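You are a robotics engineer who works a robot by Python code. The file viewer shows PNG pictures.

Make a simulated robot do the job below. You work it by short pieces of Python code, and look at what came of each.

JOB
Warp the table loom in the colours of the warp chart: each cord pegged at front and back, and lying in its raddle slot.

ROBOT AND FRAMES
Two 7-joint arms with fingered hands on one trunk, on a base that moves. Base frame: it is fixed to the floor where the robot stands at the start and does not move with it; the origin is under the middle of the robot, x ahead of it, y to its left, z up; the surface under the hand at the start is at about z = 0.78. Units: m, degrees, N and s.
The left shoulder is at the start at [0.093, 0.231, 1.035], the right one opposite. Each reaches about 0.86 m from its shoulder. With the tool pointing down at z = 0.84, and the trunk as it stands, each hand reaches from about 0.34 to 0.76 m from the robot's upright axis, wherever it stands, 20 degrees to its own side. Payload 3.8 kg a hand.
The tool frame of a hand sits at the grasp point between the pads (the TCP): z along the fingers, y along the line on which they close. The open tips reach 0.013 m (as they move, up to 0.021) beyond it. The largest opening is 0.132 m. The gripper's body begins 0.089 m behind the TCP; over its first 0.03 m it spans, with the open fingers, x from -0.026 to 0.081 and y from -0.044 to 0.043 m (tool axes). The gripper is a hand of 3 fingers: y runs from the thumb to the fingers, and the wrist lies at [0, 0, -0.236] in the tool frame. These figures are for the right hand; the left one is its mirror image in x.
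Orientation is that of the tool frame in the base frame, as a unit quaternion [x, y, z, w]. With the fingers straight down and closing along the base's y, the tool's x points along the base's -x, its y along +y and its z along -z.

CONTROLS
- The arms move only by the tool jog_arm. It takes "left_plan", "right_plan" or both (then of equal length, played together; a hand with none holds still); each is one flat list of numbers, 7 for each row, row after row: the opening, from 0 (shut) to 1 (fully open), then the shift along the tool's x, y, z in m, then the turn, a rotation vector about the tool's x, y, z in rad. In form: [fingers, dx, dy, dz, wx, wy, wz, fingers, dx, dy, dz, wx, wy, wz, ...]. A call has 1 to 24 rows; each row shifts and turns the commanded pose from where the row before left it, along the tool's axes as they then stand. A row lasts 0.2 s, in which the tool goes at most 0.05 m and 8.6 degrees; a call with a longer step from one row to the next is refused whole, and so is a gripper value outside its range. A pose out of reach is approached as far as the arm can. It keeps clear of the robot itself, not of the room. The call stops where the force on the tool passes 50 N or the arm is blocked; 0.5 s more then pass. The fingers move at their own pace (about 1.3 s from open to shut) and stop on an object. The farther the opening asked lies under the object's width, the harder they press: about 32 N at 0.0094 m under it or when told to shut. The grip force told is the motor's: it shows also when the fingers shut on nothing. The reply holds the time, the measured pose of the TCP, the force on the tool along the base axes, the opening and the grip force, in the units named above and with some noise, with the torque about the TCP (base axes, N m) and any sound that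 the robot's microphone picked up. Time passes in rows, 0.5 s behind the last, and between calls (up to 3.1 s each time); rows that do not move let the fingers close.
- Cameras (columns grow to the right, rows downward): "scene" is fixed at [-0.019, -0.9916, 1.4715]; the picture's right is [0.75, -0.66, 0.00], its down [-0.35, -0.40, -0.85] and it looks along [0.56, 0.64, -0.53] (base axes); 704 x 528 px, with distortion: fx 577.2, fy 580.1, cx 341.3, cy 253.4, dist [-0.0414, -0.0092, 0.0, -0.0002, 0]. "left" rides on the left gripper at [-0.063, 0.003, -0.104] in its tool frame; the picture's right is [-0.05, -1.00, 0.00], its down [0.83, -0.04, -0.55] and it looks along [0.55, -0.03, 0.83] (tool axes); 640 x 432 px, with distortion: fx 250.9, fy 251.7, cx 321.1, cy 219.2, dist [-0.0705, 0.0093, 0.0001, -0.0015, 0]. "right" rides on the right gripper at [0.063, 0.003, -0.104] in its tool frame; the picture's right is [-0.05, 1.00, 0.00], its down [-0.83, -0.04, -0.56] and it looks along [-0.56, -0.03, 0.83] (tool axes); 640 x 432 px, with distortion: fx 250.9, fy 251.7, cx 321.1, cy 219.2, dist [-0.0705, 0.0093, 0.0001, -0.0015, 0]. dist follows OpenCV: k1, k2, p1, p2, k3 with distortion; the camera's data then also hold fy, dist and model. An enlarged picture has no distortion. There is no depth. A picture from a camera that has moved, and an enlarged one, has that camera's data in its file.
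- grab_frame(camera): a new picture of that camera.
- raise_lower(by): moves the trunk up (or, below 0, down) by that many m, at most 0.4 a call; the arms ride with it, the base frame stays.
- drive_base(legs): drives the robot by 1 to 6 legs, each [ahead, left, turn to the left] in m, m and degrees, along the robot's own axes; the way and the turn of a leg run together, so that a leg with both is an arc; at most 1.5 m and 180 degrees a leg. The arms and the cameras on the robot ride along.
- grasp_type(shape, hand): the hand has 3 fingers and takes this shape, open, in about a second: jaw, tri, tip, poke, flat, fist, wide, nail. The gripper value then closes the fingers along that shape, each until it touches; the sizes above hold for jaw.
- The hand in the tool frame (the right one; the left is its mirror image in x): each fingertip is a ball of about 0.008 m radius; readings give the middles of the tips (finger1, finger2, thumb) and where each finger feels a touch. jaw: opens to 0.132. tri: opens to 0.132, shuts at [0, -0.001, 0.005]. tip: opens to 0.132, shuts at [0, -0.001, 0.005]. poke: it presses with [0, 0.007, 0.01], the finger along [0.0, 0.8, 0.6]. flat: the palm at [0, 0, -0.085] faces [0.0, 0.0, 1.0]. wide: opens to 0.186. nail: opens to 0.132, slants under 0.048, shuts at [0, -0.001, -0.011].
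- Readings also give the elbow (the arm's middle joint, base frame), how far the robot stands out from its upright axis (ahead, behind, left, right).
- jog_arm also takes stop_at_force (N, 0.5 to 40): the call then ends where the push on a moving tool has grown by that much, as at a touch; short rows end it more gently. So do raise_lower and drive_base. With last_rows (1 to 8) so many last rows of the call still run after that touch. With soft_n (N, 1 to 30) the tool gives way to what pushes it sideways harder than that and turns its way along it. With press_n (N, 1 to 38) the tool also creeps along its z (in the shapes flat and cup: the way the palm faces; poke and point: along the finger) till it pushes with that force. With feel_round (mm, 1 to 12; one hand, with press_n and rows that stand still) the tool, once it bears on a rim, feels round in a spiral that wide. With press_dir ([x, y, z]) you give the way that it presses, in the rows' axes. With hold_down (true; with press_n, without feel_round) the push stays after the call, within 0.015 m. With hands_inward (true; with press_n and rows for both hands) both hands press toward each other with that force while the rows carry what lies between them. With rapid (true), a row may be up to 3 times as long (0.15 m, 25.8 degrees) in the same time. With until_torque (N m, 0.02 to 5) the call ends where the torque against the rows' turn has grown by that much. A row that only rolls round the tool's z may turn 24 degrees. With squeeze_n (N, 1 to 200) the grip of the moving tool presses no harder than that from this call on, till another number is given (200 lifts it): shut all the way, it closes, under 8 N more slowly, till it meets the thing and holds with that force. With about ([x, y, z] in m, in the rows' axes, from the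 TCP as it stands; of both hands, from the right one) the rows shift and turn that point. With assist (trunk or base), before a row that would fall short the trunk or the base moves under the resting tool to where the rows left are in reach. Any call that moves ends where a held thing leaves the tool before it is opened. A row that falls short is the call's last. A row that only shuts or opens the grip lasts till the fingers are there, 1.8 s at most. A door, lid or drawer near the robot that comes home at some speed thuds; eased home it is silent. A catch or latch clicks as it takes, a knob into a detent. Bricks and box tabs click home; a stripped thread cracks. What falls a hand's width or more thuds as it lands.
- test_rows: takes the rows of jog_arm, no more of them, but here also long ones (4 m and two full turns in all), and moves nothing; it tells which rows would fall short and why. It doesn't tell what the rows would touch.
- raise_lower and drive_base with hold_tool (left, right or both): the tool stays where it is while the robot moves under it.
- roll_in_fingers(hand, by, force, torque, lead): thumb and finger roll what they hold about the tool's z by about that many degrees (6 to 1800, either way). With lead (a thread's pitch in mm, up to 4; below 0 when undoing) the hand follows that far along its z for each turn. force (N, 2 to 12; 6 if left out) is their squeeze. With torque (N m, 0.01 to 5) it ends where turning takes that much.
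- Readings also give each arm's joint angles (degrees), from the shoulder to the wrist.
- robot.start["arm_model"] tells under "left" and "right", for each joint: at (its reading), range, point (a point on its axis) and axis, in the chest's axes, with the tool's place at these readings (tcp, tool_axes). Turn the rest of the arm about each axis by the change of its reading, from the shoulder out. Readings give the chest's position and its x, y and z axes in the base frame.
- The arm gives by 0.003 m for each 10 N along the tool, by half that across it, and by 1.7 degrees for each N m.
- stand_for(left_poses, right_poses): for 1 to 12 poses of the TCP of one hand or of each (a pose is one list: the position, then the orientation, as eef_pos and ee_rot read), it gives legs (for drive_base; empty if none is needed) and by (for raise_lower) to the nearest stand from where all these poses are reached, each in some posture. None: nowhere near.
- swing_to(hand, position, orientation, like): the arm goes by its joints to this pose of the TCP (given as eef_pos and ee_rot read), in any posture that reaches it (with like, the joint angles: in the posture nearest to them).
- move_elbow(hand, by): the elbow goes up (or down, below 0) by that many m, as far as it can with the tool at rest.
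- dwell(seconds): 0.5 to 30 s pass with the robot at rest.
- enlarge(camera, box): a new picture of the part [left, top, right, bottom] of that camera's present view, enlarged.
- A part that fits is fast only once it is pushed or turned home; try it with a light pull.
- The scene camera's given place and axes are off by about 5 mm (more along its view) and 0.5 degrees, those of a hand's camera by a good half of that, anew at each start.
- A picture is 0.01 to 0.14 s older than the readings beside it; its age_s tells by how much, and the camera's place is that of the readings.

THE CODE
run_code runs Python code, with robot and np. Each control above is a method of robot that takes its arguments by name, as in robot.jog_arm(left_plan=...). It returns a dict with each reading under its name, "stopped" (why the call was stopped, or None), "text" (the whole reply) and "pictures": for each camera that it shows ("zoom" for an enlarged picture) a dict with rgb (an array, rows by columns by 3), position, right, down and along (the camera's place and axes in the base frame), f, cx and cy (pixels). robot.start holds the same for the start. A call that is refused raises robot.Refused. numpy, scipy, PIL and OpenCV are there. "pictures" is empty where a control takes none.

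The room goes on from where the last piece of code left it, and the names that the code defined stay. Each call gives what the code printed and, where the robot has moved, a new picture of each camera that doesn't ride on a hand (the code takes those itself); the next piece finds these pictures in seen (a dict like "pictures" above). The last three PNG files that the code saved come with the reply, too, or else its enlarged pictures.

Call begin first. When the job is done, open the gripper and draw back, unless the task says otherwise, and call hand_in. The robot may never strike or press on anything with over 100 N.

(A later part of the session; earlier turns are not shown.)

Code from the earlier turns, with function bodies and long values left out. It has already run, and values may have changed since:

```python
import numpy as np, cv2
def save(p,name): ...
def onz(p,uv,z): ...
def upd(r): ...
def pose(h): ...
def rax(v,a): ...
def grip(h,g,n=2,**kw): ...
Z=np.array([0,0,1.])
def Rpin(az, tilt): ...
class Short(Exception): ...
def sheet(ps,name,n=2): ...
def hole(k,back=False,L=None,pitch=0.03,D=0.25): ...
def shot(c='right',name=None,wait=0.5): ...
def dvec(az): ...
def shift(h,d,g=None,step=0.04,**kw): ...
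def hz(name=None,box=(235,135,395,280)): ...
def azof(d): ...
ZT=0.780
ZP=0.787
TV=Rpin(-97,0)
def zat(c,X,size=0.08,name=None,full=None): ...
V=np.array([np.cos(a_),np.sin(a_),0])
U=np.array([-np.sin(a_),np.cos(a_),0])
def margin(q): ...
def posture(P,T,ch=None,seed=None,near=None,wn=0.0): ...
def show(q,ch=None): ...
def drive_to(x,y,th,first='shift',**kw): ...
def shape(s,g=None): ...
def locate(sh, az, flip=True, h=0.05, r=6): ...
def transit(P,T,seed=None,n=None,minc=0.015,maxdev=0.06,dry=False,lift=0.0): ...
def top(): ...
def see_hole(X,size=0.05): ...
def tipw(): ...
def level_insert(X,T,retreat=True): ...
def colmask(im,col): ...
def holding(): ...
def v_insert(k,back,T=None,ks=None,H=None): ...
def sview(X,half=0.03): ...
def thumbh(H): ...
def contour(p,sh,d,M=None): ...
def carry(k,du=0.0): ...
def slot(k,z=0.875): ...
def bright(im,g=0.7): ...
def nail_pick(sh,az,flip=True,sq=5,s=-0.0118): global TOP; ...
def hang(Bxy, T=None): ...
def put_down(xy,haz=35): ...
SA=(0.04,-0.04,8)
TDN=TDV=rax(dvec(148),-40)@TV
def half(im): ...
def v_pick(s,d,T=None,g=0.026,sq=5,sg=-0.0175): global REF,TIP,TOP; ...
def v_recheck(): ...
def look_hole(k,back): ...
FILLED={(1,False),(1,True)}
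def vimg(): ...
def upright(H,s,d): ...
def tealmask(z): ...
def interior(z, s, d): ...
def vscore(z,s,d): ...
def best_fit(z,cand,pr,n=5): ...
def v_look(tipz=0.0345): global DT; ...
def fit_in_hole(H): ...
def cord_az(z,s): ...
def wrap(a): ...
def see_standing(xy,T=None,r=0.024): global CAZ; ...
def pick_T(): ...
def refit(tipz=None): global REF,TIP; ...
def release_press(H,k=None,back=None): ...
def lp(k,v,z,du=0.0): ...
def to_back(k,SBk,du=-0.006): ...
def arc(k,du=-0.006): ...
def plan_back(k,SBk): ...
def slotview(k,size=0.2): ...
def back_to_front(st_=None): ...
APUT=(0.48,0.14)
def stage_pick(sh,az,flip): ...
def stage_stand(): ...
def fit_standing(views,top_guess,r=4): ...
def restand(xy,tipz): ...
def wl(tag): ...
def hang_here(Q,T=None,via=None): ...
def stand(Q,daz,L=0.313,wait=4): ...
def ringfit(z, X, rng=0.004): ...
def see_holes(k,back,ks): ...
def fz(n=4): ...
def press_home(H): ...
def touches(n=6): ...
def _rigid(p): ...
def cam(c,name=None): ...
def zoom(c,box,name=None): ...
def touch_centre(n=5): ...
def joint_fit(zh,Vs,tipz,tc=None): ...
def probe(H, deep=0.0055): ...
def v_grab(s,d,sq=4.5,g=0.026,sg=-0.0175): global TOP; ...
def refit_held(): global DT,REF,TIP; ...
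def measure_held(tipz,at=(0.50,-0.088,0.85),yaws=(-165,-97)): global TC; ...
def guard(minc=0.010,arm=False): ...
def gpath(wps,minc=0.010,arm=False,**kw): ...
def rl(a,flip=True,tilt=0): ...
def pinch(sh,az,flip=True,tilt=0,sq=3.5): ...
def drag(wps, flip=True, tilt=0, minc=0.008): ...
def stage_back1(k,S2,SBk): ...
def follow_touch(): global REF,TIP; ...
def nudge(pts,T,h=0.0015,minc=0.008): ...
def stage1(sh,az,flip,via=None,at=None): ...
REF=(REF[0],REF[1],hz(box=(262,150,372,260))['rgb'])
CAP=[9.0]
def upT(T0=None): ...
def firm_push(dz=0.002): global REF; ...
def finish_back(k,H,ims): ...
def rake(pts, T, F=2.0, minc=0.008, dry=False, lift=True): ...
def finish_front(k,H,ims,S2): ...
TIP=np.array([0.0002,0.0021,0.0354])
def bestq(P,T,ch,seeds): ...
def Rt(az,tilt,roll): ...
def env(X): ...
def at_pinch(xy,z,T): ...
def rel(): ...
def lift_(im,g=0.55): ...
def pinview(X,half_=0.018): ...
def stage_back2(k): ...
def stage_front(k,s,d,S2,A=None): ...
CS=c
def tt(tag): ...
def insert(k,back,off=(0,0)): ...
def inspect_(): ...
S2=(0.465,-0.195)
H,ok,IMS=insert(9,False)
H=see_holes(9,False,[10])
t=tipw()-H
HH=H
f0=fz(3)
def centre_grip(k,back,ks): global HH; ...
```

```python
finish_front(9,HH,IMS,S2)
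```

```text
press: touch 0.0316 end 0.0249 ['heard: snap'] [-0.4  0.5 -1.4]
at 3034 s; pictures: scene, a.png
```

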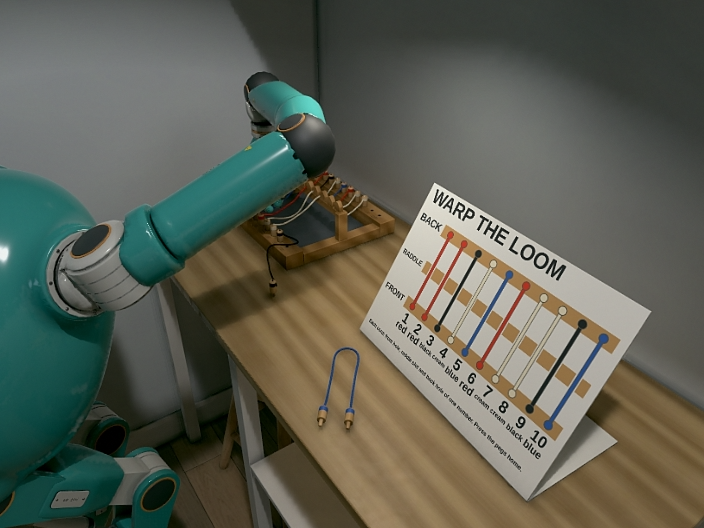

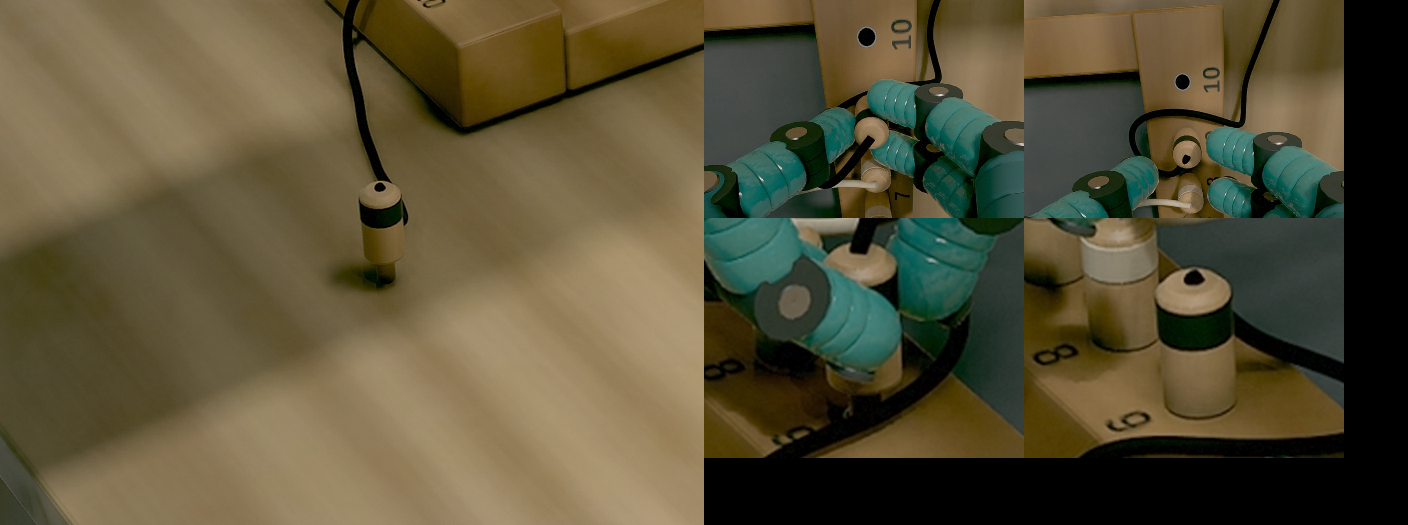

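```python
xy=onz(CS,(386,280),ZT)[:2];print(xy)
plan_back(9,(0.105,-0.04,22))
stage_back1(9,xy,(0.105,-0.04,22))
```

```text
[ 0.4818 -0.1882]
   [149  62 -82 110 -78  95  94] m19 elbow [ 0.43 -0.36  1.19] arm (0.131, 'fore', 'shelf') all (0.123, 'hand0', 'shelf')
   [158  89 -84 134 -67 103 112] m9 elbow [ 0.53 -0.35  1.18] arm (0.118, 'fore', 'shelf') all (0.118, 'fore', 'shelf')
   [162  90 -91 120 -81 106  93] m8 elbow [ 0.52 -0.36  1.18] arm (0.071, 'fore', 'shelf') all (0.057, 'hand0', 'shelf')
   [159  82 -88 118 -80 103  94] m11 elbow [ 0.52 -0.36  1.19] arm (0.069, 'fore', 'shelf') all (0.057, 'hand0', 'shelf')
   [150  81 -86 104 -92 100  79] m14 elbow [ 0.54 -0.35  1.17] arm (0.067, 'fore', 'shelf') all (0.05, 'hand0', 'shelf')
   [144  74 -93  77 -84  93  60] m22 elbow [ 0.56 -0.32  1.16] arm (0.1, 'fore', 'shelf') all (0.037, 'hand10', 'backwall')
   [ 142   66 -110   58  -62   90   46] m25 elbow [ 0.58 -0.27  1.14] arm (0.078, 'fore', 'backwall') all (0.017, 'hand10', 'backwall')
   [ 133   67 -104   63  -67   84   49] m31 elbow [ 0.59 -0.28  1.11] arm (0.075, 'fore', 'backwall') all (0.015, 'hand10', 'backwall')
standing [ 0.482  -0.1878  0.792 ] [-0.005  0.009 -1.   ] 0.99 cord az 44.0
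V 0.93 tz 0.0346 w [0.0068] gf 4.7
joint d [-0.035 -0.09   0.995] tip [0.0001 0.0001 0.0317] offs [0.3 2.5 1.2 1.3]
  refit d [-0.026 -0.081  0.996] tip [-0.0006  0.0005  0.0333] grip [0.2 2.9 3.9] touch [0.2 3.1] offs [-0.3  1.3  1.3  0.3]
base [0.0876, -0.042, 22.1] chest z 1.0107
base [0.1057, -0.0384, 21.7] chest z 1.0103
[155  82 -83 118 -80 105  94] m10 elbow [ 0.53 -0.36  1.18] arm (0.071, 'fore', 'shelf') all (0.057, 'hand0', 'shelf')
[131  68 -87  58 -76  98  48] m16 elbow [ 0.59 -0.28  1.11] arm (0.073, 'fore', 'backwall') all (0.014, 'hand10', 'backwall')
top shift px (-4, 2, 0.69) w 0.0063
at 3078 s; pictures: scene, v.png, b.png
```

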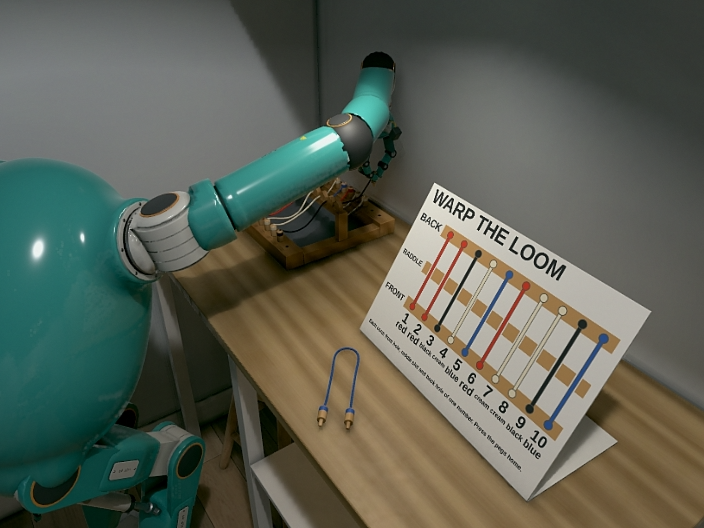

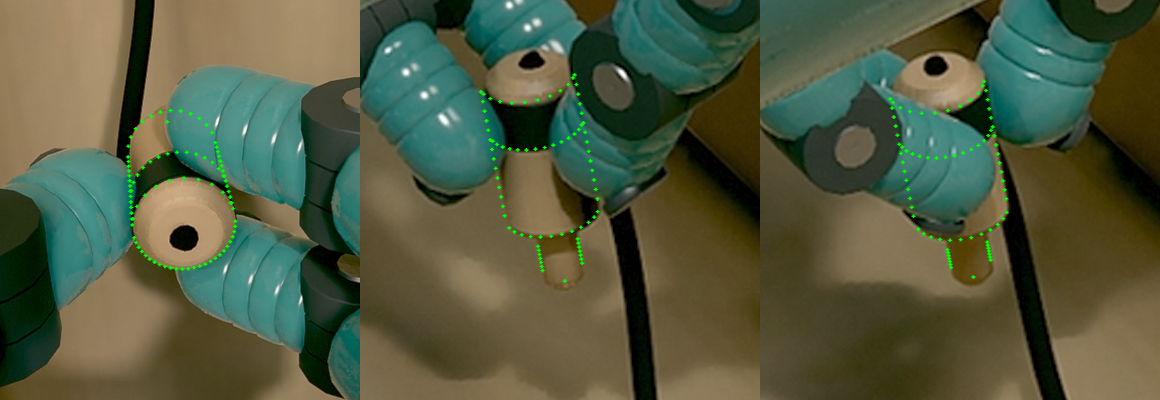

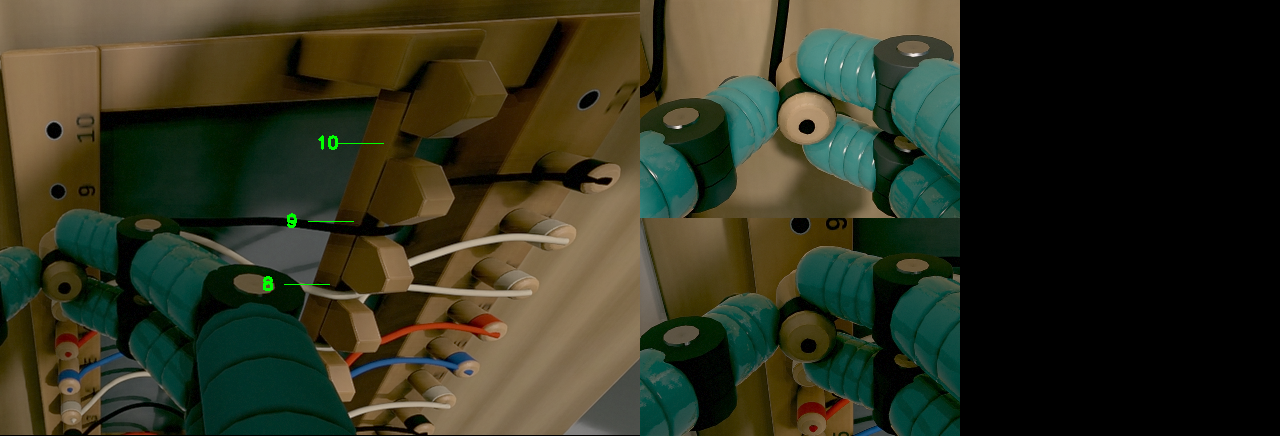

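```python
TIP=TIP+0.7*np.array([-2/7000,2/8200,0]);REF=(REF[0],REF[1],hz(box=(262,150,372,260))['rgb'])
CAP[0]=4.8
try: H,ok,IMS=insert(9,True)
finally: CAP[0]=9.0
print(ok)
def inspect_(): sheet([lift_(vimg()['rgb'],0.7),pinview(HH,0.022)],'a.png');tt('state')
inspect_()
```

```text
holes [(9, [-1.0, 0.4], 0.95), (10, [-1.2, 0.3], 0.96)]
holes [(10, [-1.2, -0.7], 0.96)]
rest [ 0.3 -1.3  3.9]
holes [(10, [-2.8, -1.1], 0.96)]
rest [0.1 0.1 4.3]
probe [0.0035] [([0.8, 0.8, -0.7], [0.0, 0.6, 0.5], False), ([1.2, 0.2, -4.8], [1.4, 0.8, 0.5], False)]
top shift px (3, 2, 0.89) w 0.0064
True
state [[0.0122, 0.0089, 0.0048], [-0.0118, 0.0098, 0.0039], [-0.0006, -0.0105, 0.0031]] [[0.0061, 0.0059, 0.0029], [-0.0051, 0.0065, 0.0043], [-0.0002, -0.0042, 0.004]] 0.0064 4.8 [1.1, 0.2, 1.3]
at 3090 s; pictures: scene, a.png
```

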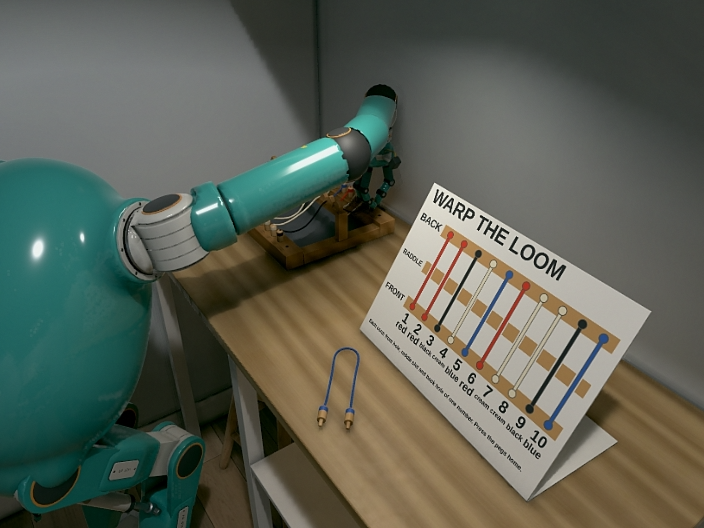

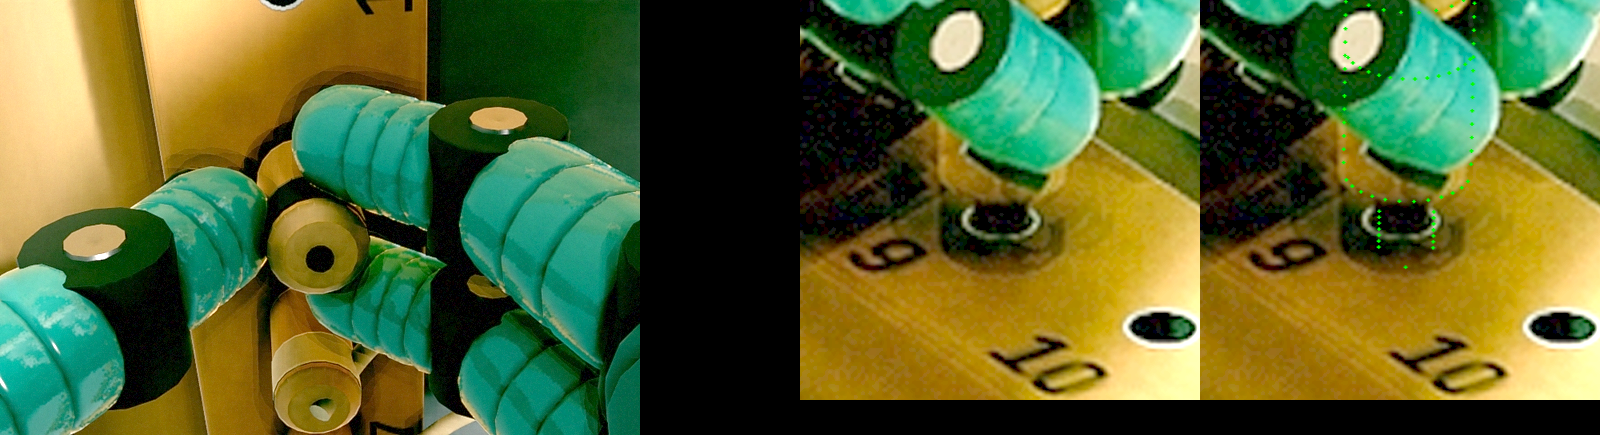

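```python
shift('right',[0,0,-0.001],step=0.001,stop_at_force=3)
finish_back(9,HH,IMS)
transit([0.70,-0.08,0.97],rax(U,-15)@TV);transit([0.60,-0.10,0.96],rax(U,-10)@TV)
drive_to(-0.03,-0.12,-16,first='shift',hold_tool='right')
for w in ((0.358,-0.495,220),(0.39,-0.44,190),(0.41,-0.34,140),(0.44,-0.22,105),(0.46,-0.10,95)):
    print(w,show(posture(np.array([w[0],w[1],0.796]),rl(w[2]))))
```

```text
press: touch 0.0332 end 0.0259 ['heard: snap'] [-0.2 -0.1  0.3]
base [-0.027, -0.1182, -11.2] chest z 1.0109
(0.358, -0.495, 220) [121  94 -90 120 -79  78 -90] m23 elbow [ 0.12 -0.67  1.09] arm (0.215, 'fore', 'table') all (0.047, 'hand8', 'table')
(0.39, -0.44, 190) [121  84 -87 118 -80  78 -51] m26 elbow [ 0.18 -0.65  1.08] arm (0.214, 'fore', 'table') all (0.047, 'hand8', 'table')
(0.41, -0.34, 140) [124  68 -87 116 -82  78  14] m27 elbow [ 0.25 -0.6   1.08] arm (0.213, 'fore', 'table') all (0.047, 'hand8', 'table')
(0.44, -0.22, 105) [129  46 -89 104 -82  78  59] m37 elbow [ 0.32 -0.49  1.08] arm (0.214, 'fore', 'table') all (0.047, 'hand9', 'table')
(0.46, -0.1, 95) [135  25 -91  84 -77  77  70] m35 elbow [ 0.34 -0.37  1.09] arm (0.204, 'fore', 'frame') all (0.033, 'hand10', 'frame')
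at 3117 s; pictures: scene, a.png
```

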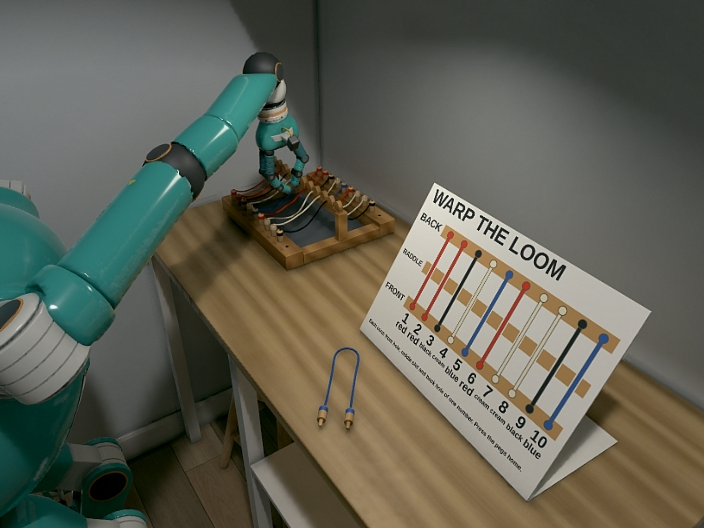

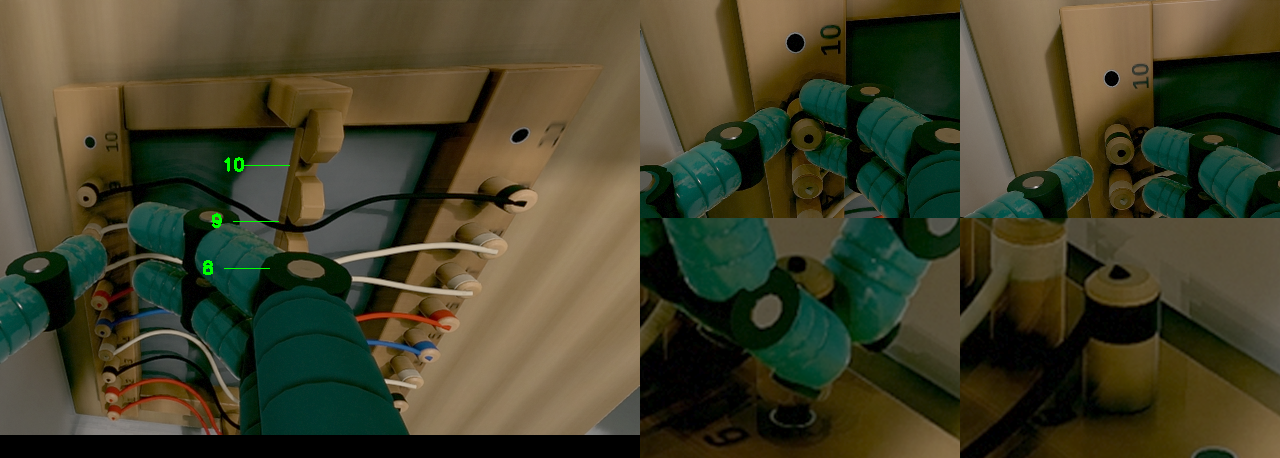

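```python
shape('tip',0.3);transit([0.42,-0.35,0.93],Rpin(-40,0))
sh,az,sc,im=locate([0.348,-0.503],220,flip=True);save(im,'a.png')
if sc<0.6: raise Short('fit')
az=az%360
pinch(sh,az,sq=3)
drag([(0.385,-0.445,190),(0.41,-0.34,140),(0.44,-0.22,105),(0.465,-0.11,95)])
grip('right',0.2);shift('right',[0,0,0.05],step=0.015)
drive_to(*SA,first='turn',hold_tool='right')
c=zat('scene',np.array([0.43,-0.27,0.79]),0.4);CS=c;save(bright(c['rgb']),'b.png')
```

```text
peg [ 0.3467 -0.5053] -138.3 0.99
pinch p [ 0.3569 -0.4974  0.7943] F [-0.7, 0.3, 1.0] w 0.0098 gf 3.4 tipz [0.0092 0.009  0.0105] touch [[0.0117, 0.0069, 0.0071], [-0.0117, 0.007, 0.007], [-0.0002, -0.0056, 0.007]] 
dragged p [ 0.467  -0.1113  0.7967] F [0.0, -0.8, 2.0] w 0.0097 gf 2.7 tipz [0.0109 0.0112 0.0128] touch [[0.011, 0.0059, 0.0078], [-0.0082, 0.0071, 0.0082], [0.0001, -0.0065, 0.0085]] 
base [0.0365, -0.0402, 8.0] chest z 1.0112
at 3159 s; pictures: scene, a.png, b.png
```

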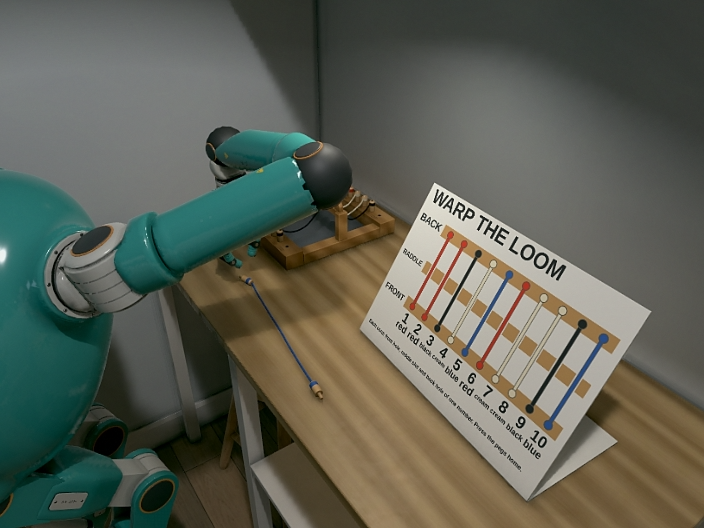

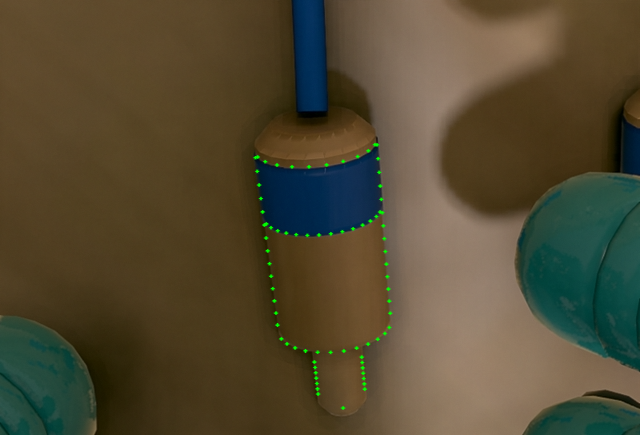

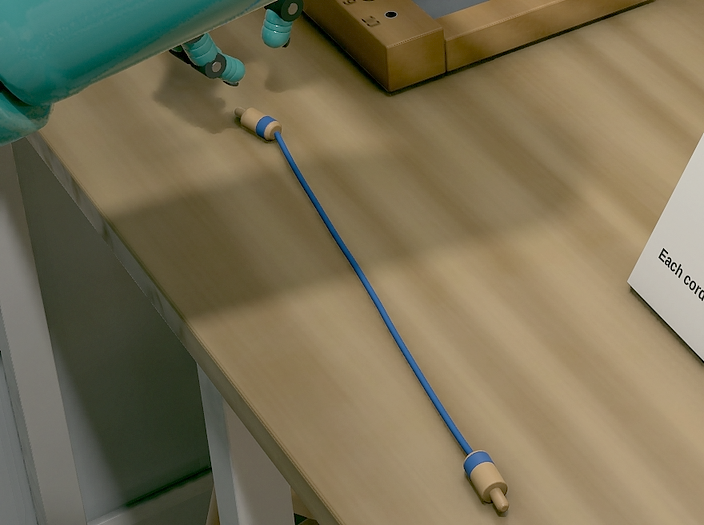

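```python
tp=onz(CS,(278,131),ZP);pn=onz(CS,(237,112),ZP);az=azof(pn-tp);sh=pn-dvec(az)*0.012;print(tp,pn,az,sh)
s,d=stage1(sh[:2],az,True,via=(0.49,-0.14),at=(0.50,-0.10))
```

```text
[ 0.4707 -0.1287  0.787 ] [ 0.4625 -0.0934  0.787 ] 102.98721139540254 [ 0.4652 -0.1051  0.787 ]
peg [ 0.4653 -0.1013] 97.7 0.99
nail [-0.3  0.5 -0.8] [0.0086 0.0075 0.0089] w 0.0119 3.4 None
picked t 3175.3 w 0.0119 gf 3.4 tips z [-0.0111, -0.0114, -0.0117]
up t 3176.8 w 0.0119 gf 2.7 tips z [-0.0111, -0.0114, -0.0117]
tilted t 3178.9 w 0.0119 gf 2.4 tips z [-0.0111, -0.0114, -0.0117]
hanging t 3183.3 w 0.0119 gf 3.4 tips z [-0.0111, -0.0114, -0.0117]
stood t 3200.9 w 0.0113 gf 2.9 tips z [-0.0111, -0.0122, -0.0116]
standing [ 0.5046 -0.0448  0.792 ] [ 0.003  0.007 -1.   ] 0.96 cord az 100.0
at 3217 s; pictures: scene, a.png
```

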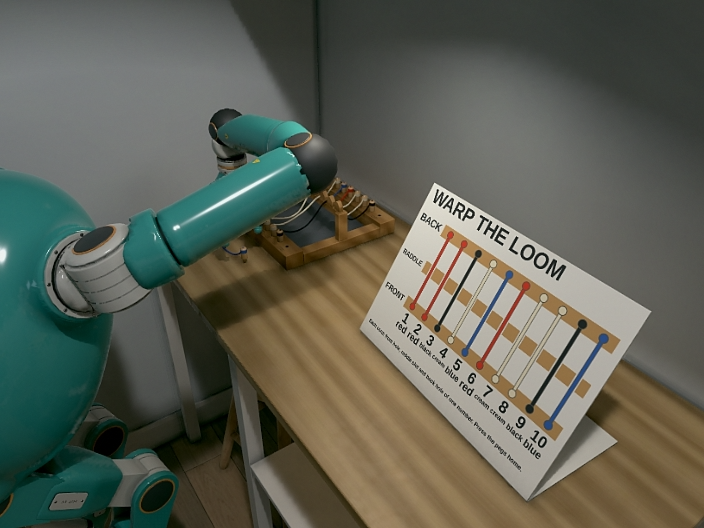

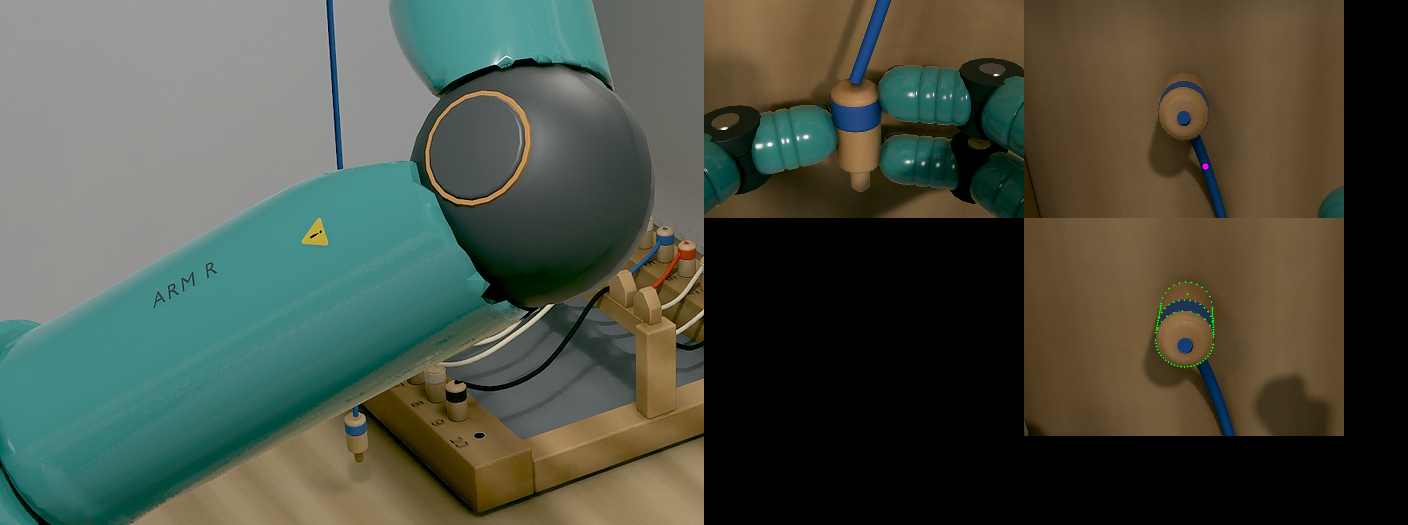

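```python
S2=(0.455,-0.215)
q=posture(np.array([S2[0],S2[1],1.12]),TDV);print(show(q))
if q is None or margin(q)<8: raise Short('reach')
save(v_grab(s,d),'v.png')
hang(APUT);stand(S2,azof(hole(10)-np.array([*S2,0])),wait=7)
transit(hole(10)-TV@TIP+Z*0.06+U*0.01,TV);holding()
follow_touch();H,ok,IMS=insert(10,False);print(ok);inspect_()
```

```text
[144 111 -59 121 -49  83  72] m22 elbow [ 0.26 -0.55  1.12] arm (0.148, 'fore', 'shelf') all (0.121, 'hand0', 'shelf')
V 0.93 tz 0.0332 w [0.0082, 0.0082, 0.0075, 0.0075] gf 4.7
joint d [-0.019 -0.066  0.998] tip [0.0011 0.0014 0.0314] offs [2.4 1.4 0.6 0.7]
  refit d [-0.018 -0.071  0.997] tip [0.0003 0.0011 0.0327] grip [0.8 3.2 3.3] touch [0.7 2.9] offs [ 1.8  0.4  0.6 -0.4]
stood t 3273.8 w 0.0074 gf 4.5 tips z [0.0053, 0.0047, 0.0027]
top shift px (-2, 1, 0.97) w 0.007
holes [(10, [-0.9, 0.0], 0.97)]
probe [0.0015] [([1.1, 0.6, -1.3], [0.1, -0.5, 0.9], False), ([0.7, -1.0, -4.1], [-0.9, -0.9, 1.5], False)]
top shift px (0, 1, 0.96) w 0.0071
True
state [[0.0126, 0.0107, 0.0045], [-0.012, 0.0091, 0.0036], [-0.0003, -0.0113, 0.0027]] [[0.0059, 0.0073, 0.004], [-0.0052, 0.0072, 0.0049], [-0.0003, -0.0042, 0.0041]] 0.0071 4.5 [-0.6, -0.5, 1.9]
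at 3286 s; pictures: scene, v.png, a.png
```

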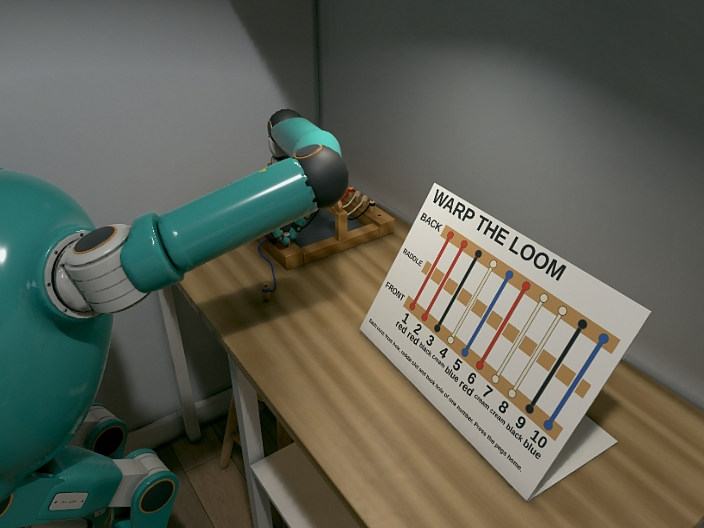

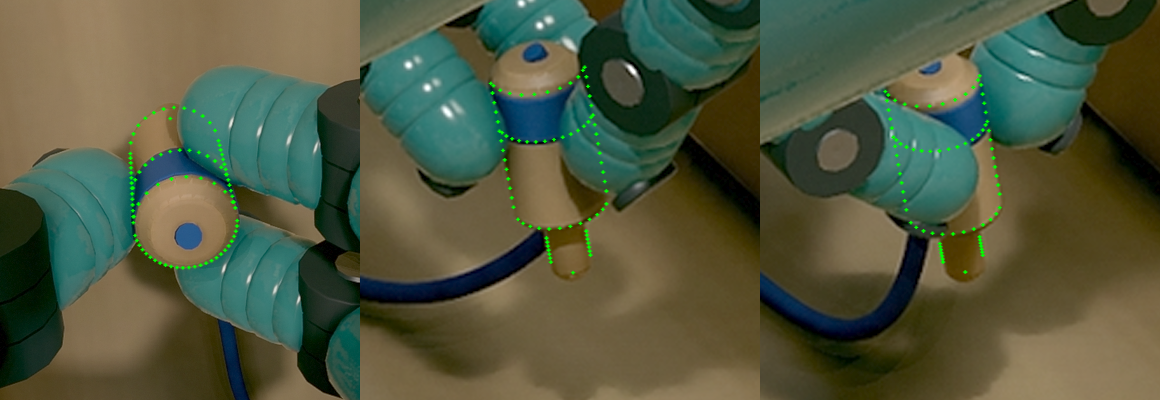

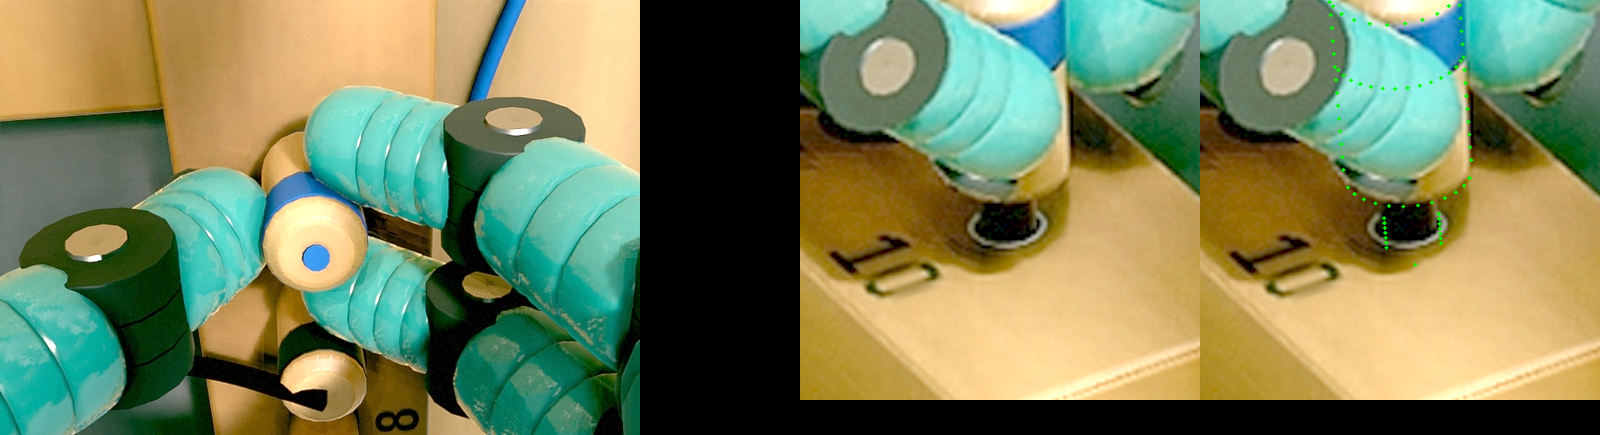

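```python
firm_push(0.002);finish_front(10,HH,IMS,S2)
```

```text
top shift px (8, 0, 0.97) w 0.0076
firm [-0.4  0.2  3.7] None (8, 0, 0.97)
press: touch 0.0337 end 0.0263 ['heard: snap'] [0.2 0.3 0.2]
at 3300 s; pictures: scene, a.png
```

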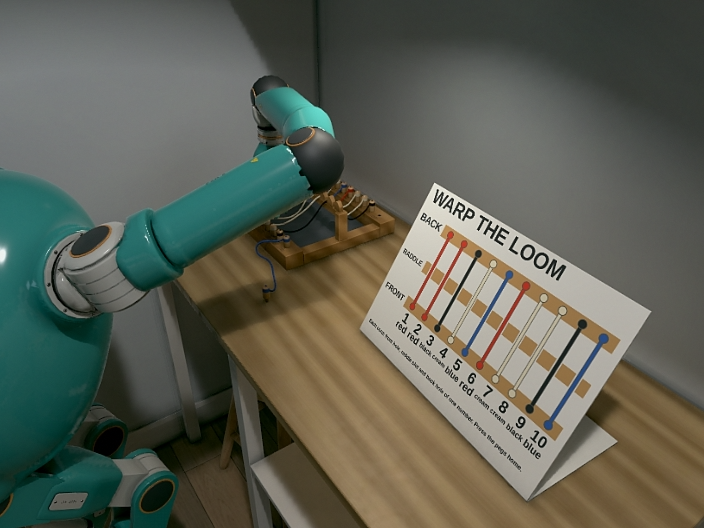

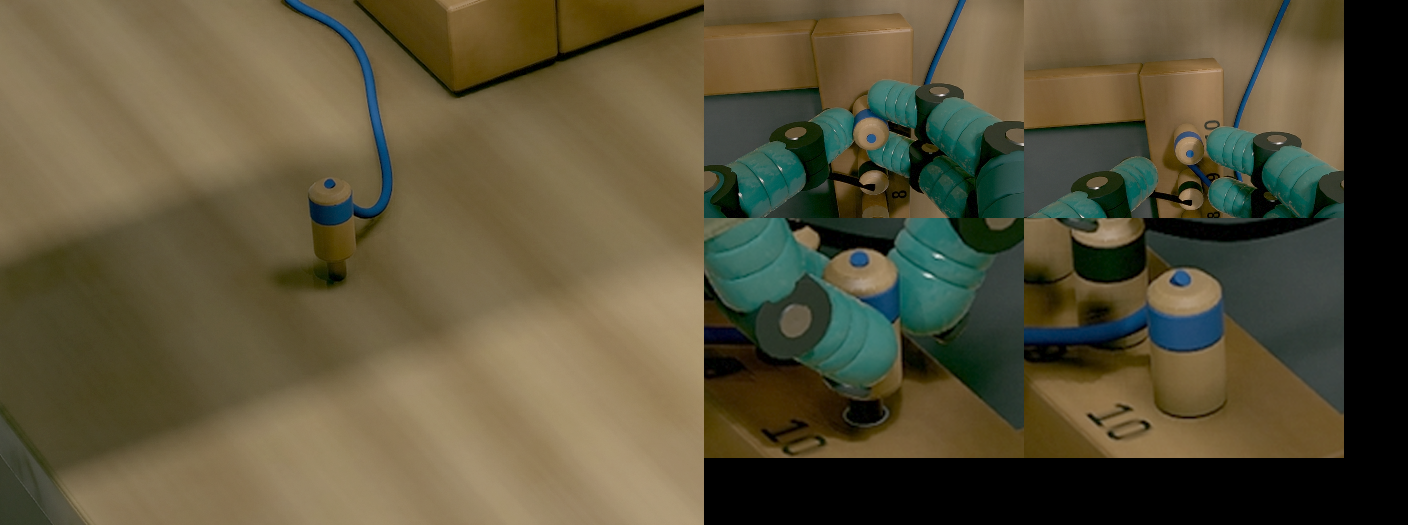

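```python
xy=onz(CS,(337,278),ZT)[:2];print(xy)
plan_back(10,(0.105,-0.04,18))
stage_back1(10,xy,(0.105,-0.04,18))
```

```text
[ 0.4609 -0.195 ]
   [148  68 -81 114 -77  96  93] m18 elbow [ 0.42 -0.38  1.18] arm (0.132, 'fore', 'shelf') all (0.123, 'hand0', 'shelf')
   [161  95 -86 137 -66 104 109] m6 elbow [ 0.52 -0.38  1.17] arm (0.124, 'fore', 'shelf') all (0.123, 'hand0', 'shelf')
   [160  95 -88 123 -80 108  91] m7 elbow [ 0.52 -0.38  1.16] arm (0.074, 'fore', 'shelf') all (0.057, 'hand0', 'shelf')
   [158  82 -87 118 -80 101  91] m11 elbow [ 0.5  -0.39  1.19] arm (0.07, 'fore', 'shelf') all (0.057, 'hand0', 'shelf')
   [150  80 -85 103 -92  98  77] m16 elbow [ 0.52 -0.38  1.17] arm (0.067, 'fore', 'shelf') all (0.05, 'hand0', 'shelf')
   [144  72 -93  75 -83  91  57] m23 elbow [ 0.55 -0.34  1.16] arm (0.099, 'fore', 'shelf') all (0.038, 'hand10', 'backwall')
   [ 142   63 -110   56  -61   90   43] m25 elbow [ 0.57 -0.29  1.14] arm (0.08, 'fore', 'backwall') all (0.018, 'hand10', 'backwall')
   [ 133   64 -104   61  -67   84   46] m31 elbow [ 0.58 -0.3   1.11] arm (0.077, 'fore', 'backwall') all (0.016, 'hand10', 'backwall')
standing [ 0.4594 -0.1949  0.792 ] [ 0.003  0.006 -1.   ] 0.98 cord az 24.0
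V 0.87 tz 0.0329 w [0.0079, 0.0079, 0.0079, 0.0079] gf 4.2
joint d [ 0.035 -0.044  0.998] tip [0.0019 0.0016 0.0322] offs [ 1.   0.9  1.5 -1.3]
  refit d [ 0.029 -0.037  0.999] tip [0.0017 0.0019 0.0323] grip [0.9 3.  2.8] touch [0.2 3.2] offs [ 1.   0.7  1.5 -1.4]
base [0.0899, -0.0439, 17.8] chest z 1.0114
base [0.1038, -0.0389, 18.2] chest z 1.0117
[149  82 -76 118 -82 106  91] m9 elbow [ 0.51 -0.39  1.17] arm (0.073, 'fore', 'shelf') all (0.058, 'hand0', 'shelf')
[128  65 -81  56 -80 100  45] m15 elbow [ 0.58 -0.3   1.1 ] arm (0.077, 'fore', 'backwall') all (0.016, 'hand10', 'backwall')
top shift px (-1, -1, 0.76) w 0.0079
at 3346 s; pictures: scene, v.png, b.png
```

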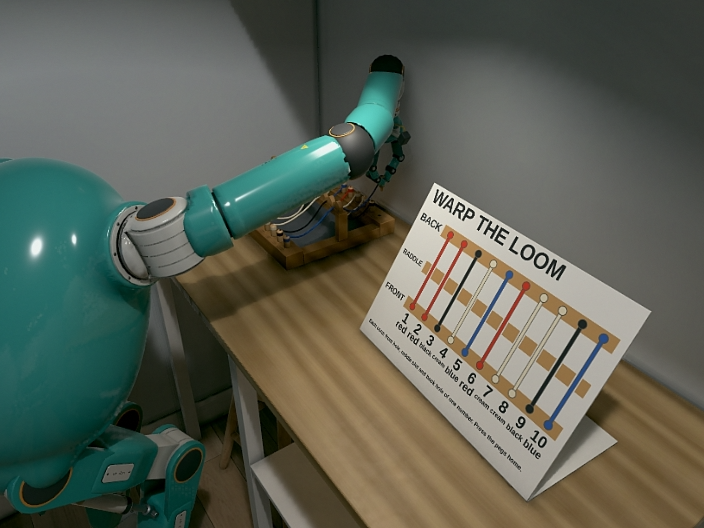

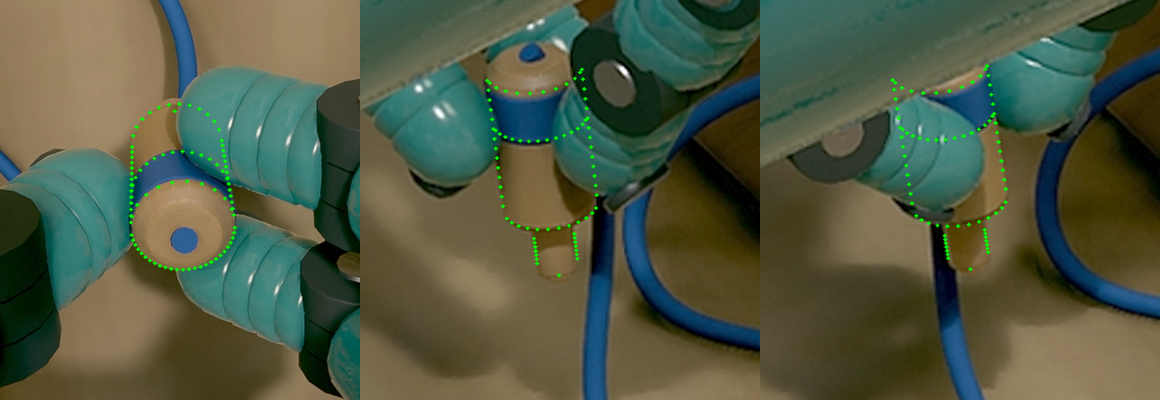

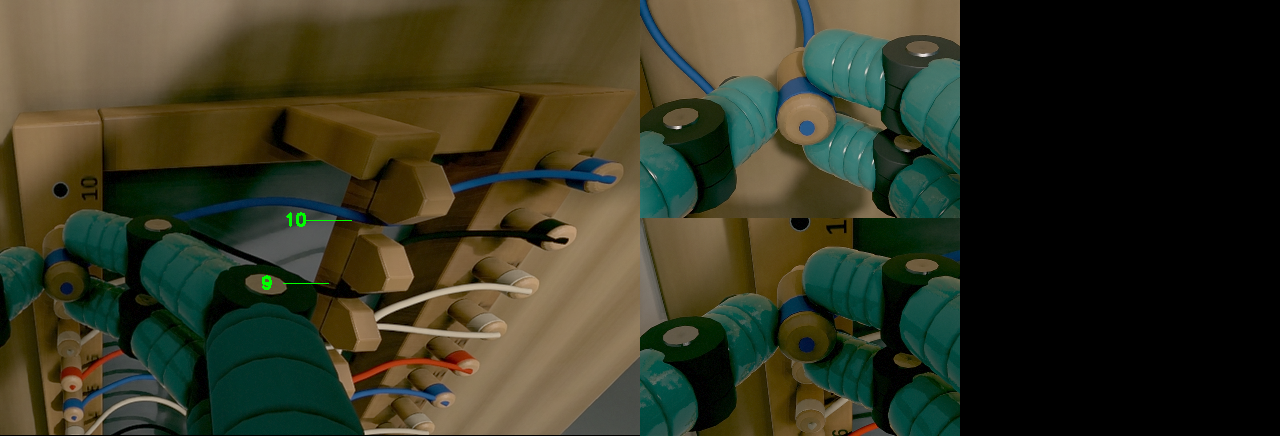

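```python
follow_touch();CAP[0]=4.8
try: H,ok,IMS=insert(10,True)
finally: CAP[0]=9.0
print(ok);inspect_()
```

```text
top shift px (-1, 0, 0.76) w 0.0079
holes [(10, [-1.0, 0.2], 0.96)]
probe [0.0045] [([-0.3, 1.2, -1.7], [0.3, 0.5, -0.1], False), ([-1.7, -0.8, -3.1], [-0.1, 0.3, 1.1], False)]
top shift px (5, 6, 0.92) w 0.0079
False
state [[0.0111, 0.0109, 0.0034], [-0.012, 0.0084, 0.0043], [0.0008, -0.011, 0.0029]] [[0.0062, 0.0073, 0.0041], [-0.0063, 0.0056, 0.0038], [0.0002, -0.004, 0.0042]] 0.0079 4.2 [-0.4, -0.2, 1.8]
at 3357 s; pictures: scene, a.png
```

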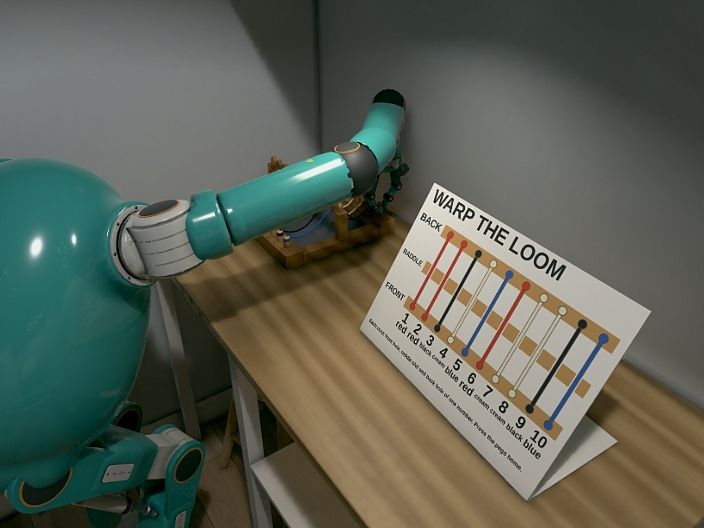

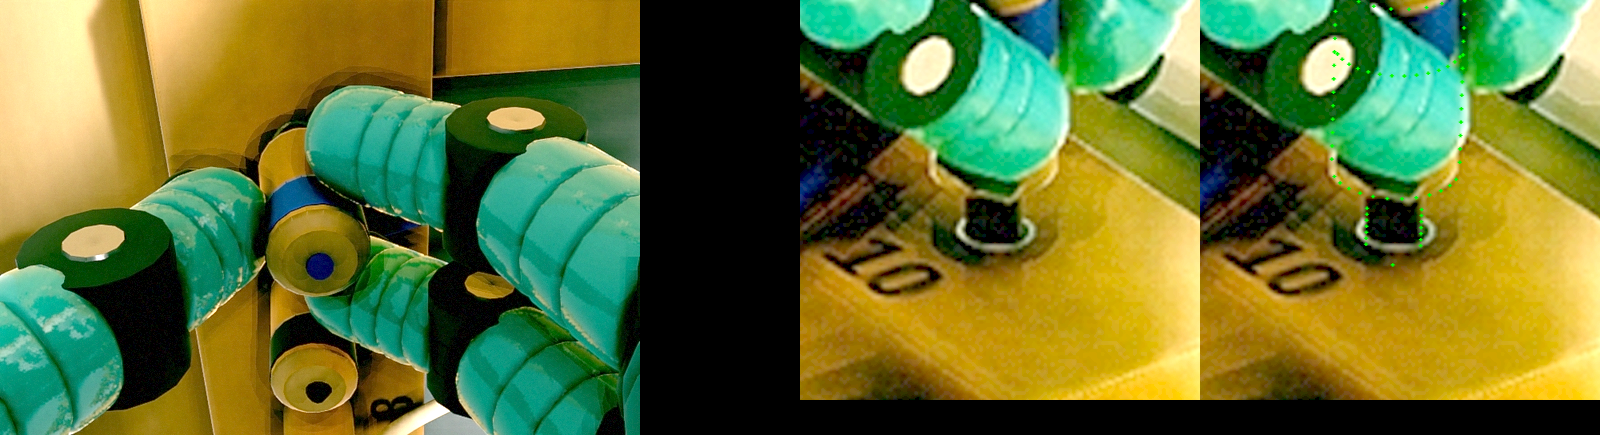

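```python
shift('right',V*0.0008,step=0.001);firm_push(0.003);inspect_()
```

```text
top shift px (1, 1, 0.97) w 0.0046
firm [-0.7 -0.5  3.1] None (1, 1, 0.97)
state [[0.0119, 0.0103, 0.0055], [-0.0111, 0.0085, 0.0055], [-0.0004, -0.0104, 0.0029]] [[0.0071, 0.0071, 0.0048], [-0.0058, 0.0055, 0.004], [-0.0003, -0.0032, 0.004]] 0.0046 4.9 [-0.7, -0.5, 3.1]
at 3360 s; pictures: scene, a.png
```

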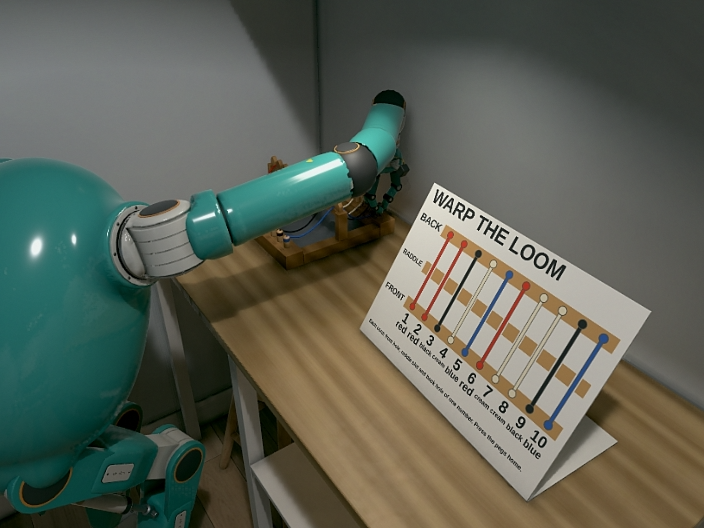

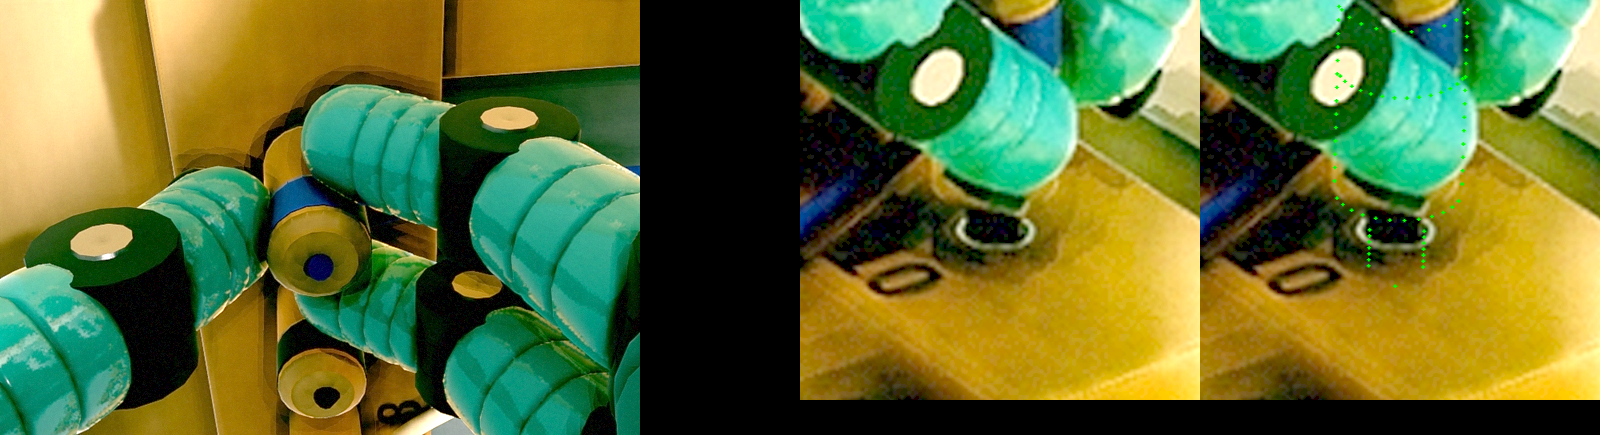

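```python
finish_back(10,HH,IMS)
transit([0.70,-0.08,0.97],rax(U,-15)@TV);transit([0.62,-0.06,0.97],rax(U,-10)@TV)
drive_to(*SA,first='shift',hold_tool='right')
grip('right',1.0);print(sorted(FILLED),len(FILLED))
P=lp(8,0.10,1.0,-0.03);T=rax(U,-8)@TV;print(show(posture(P,T)))
transit(P,T);A1=shot();save(cv2.resize(lift_(A1['rgb'],0.8),None,fx=2,fy=2,interpolation=cv2.INTER_CUBIC),'b.png')
```

```text
press: touch 0.0327 end 0.0263 ['heard: snap'] [-1.2 -0.1  0.4]
base [0.0395, -0.0395, 8.1] chest z 1.0111
[(1, False), (1, True), (2, False), (2, True), (3, False), (3, True), (4, False), (4, True), (5, False), (5, True), (6, False), (6, True), (7, False), (7, True), (8, False), (8, True), (9, False), (9, True), (10, False), (10, True)] 20
[148  52 -95  67 -69  94  59] m20 elbow [ 0.45 -0.3   1.18] arm (0.088, 'fore', 'shelf') all (0.076, 'hand0', 'shelf')
at 3385 s; pictures: scene, a.png, b.png
```

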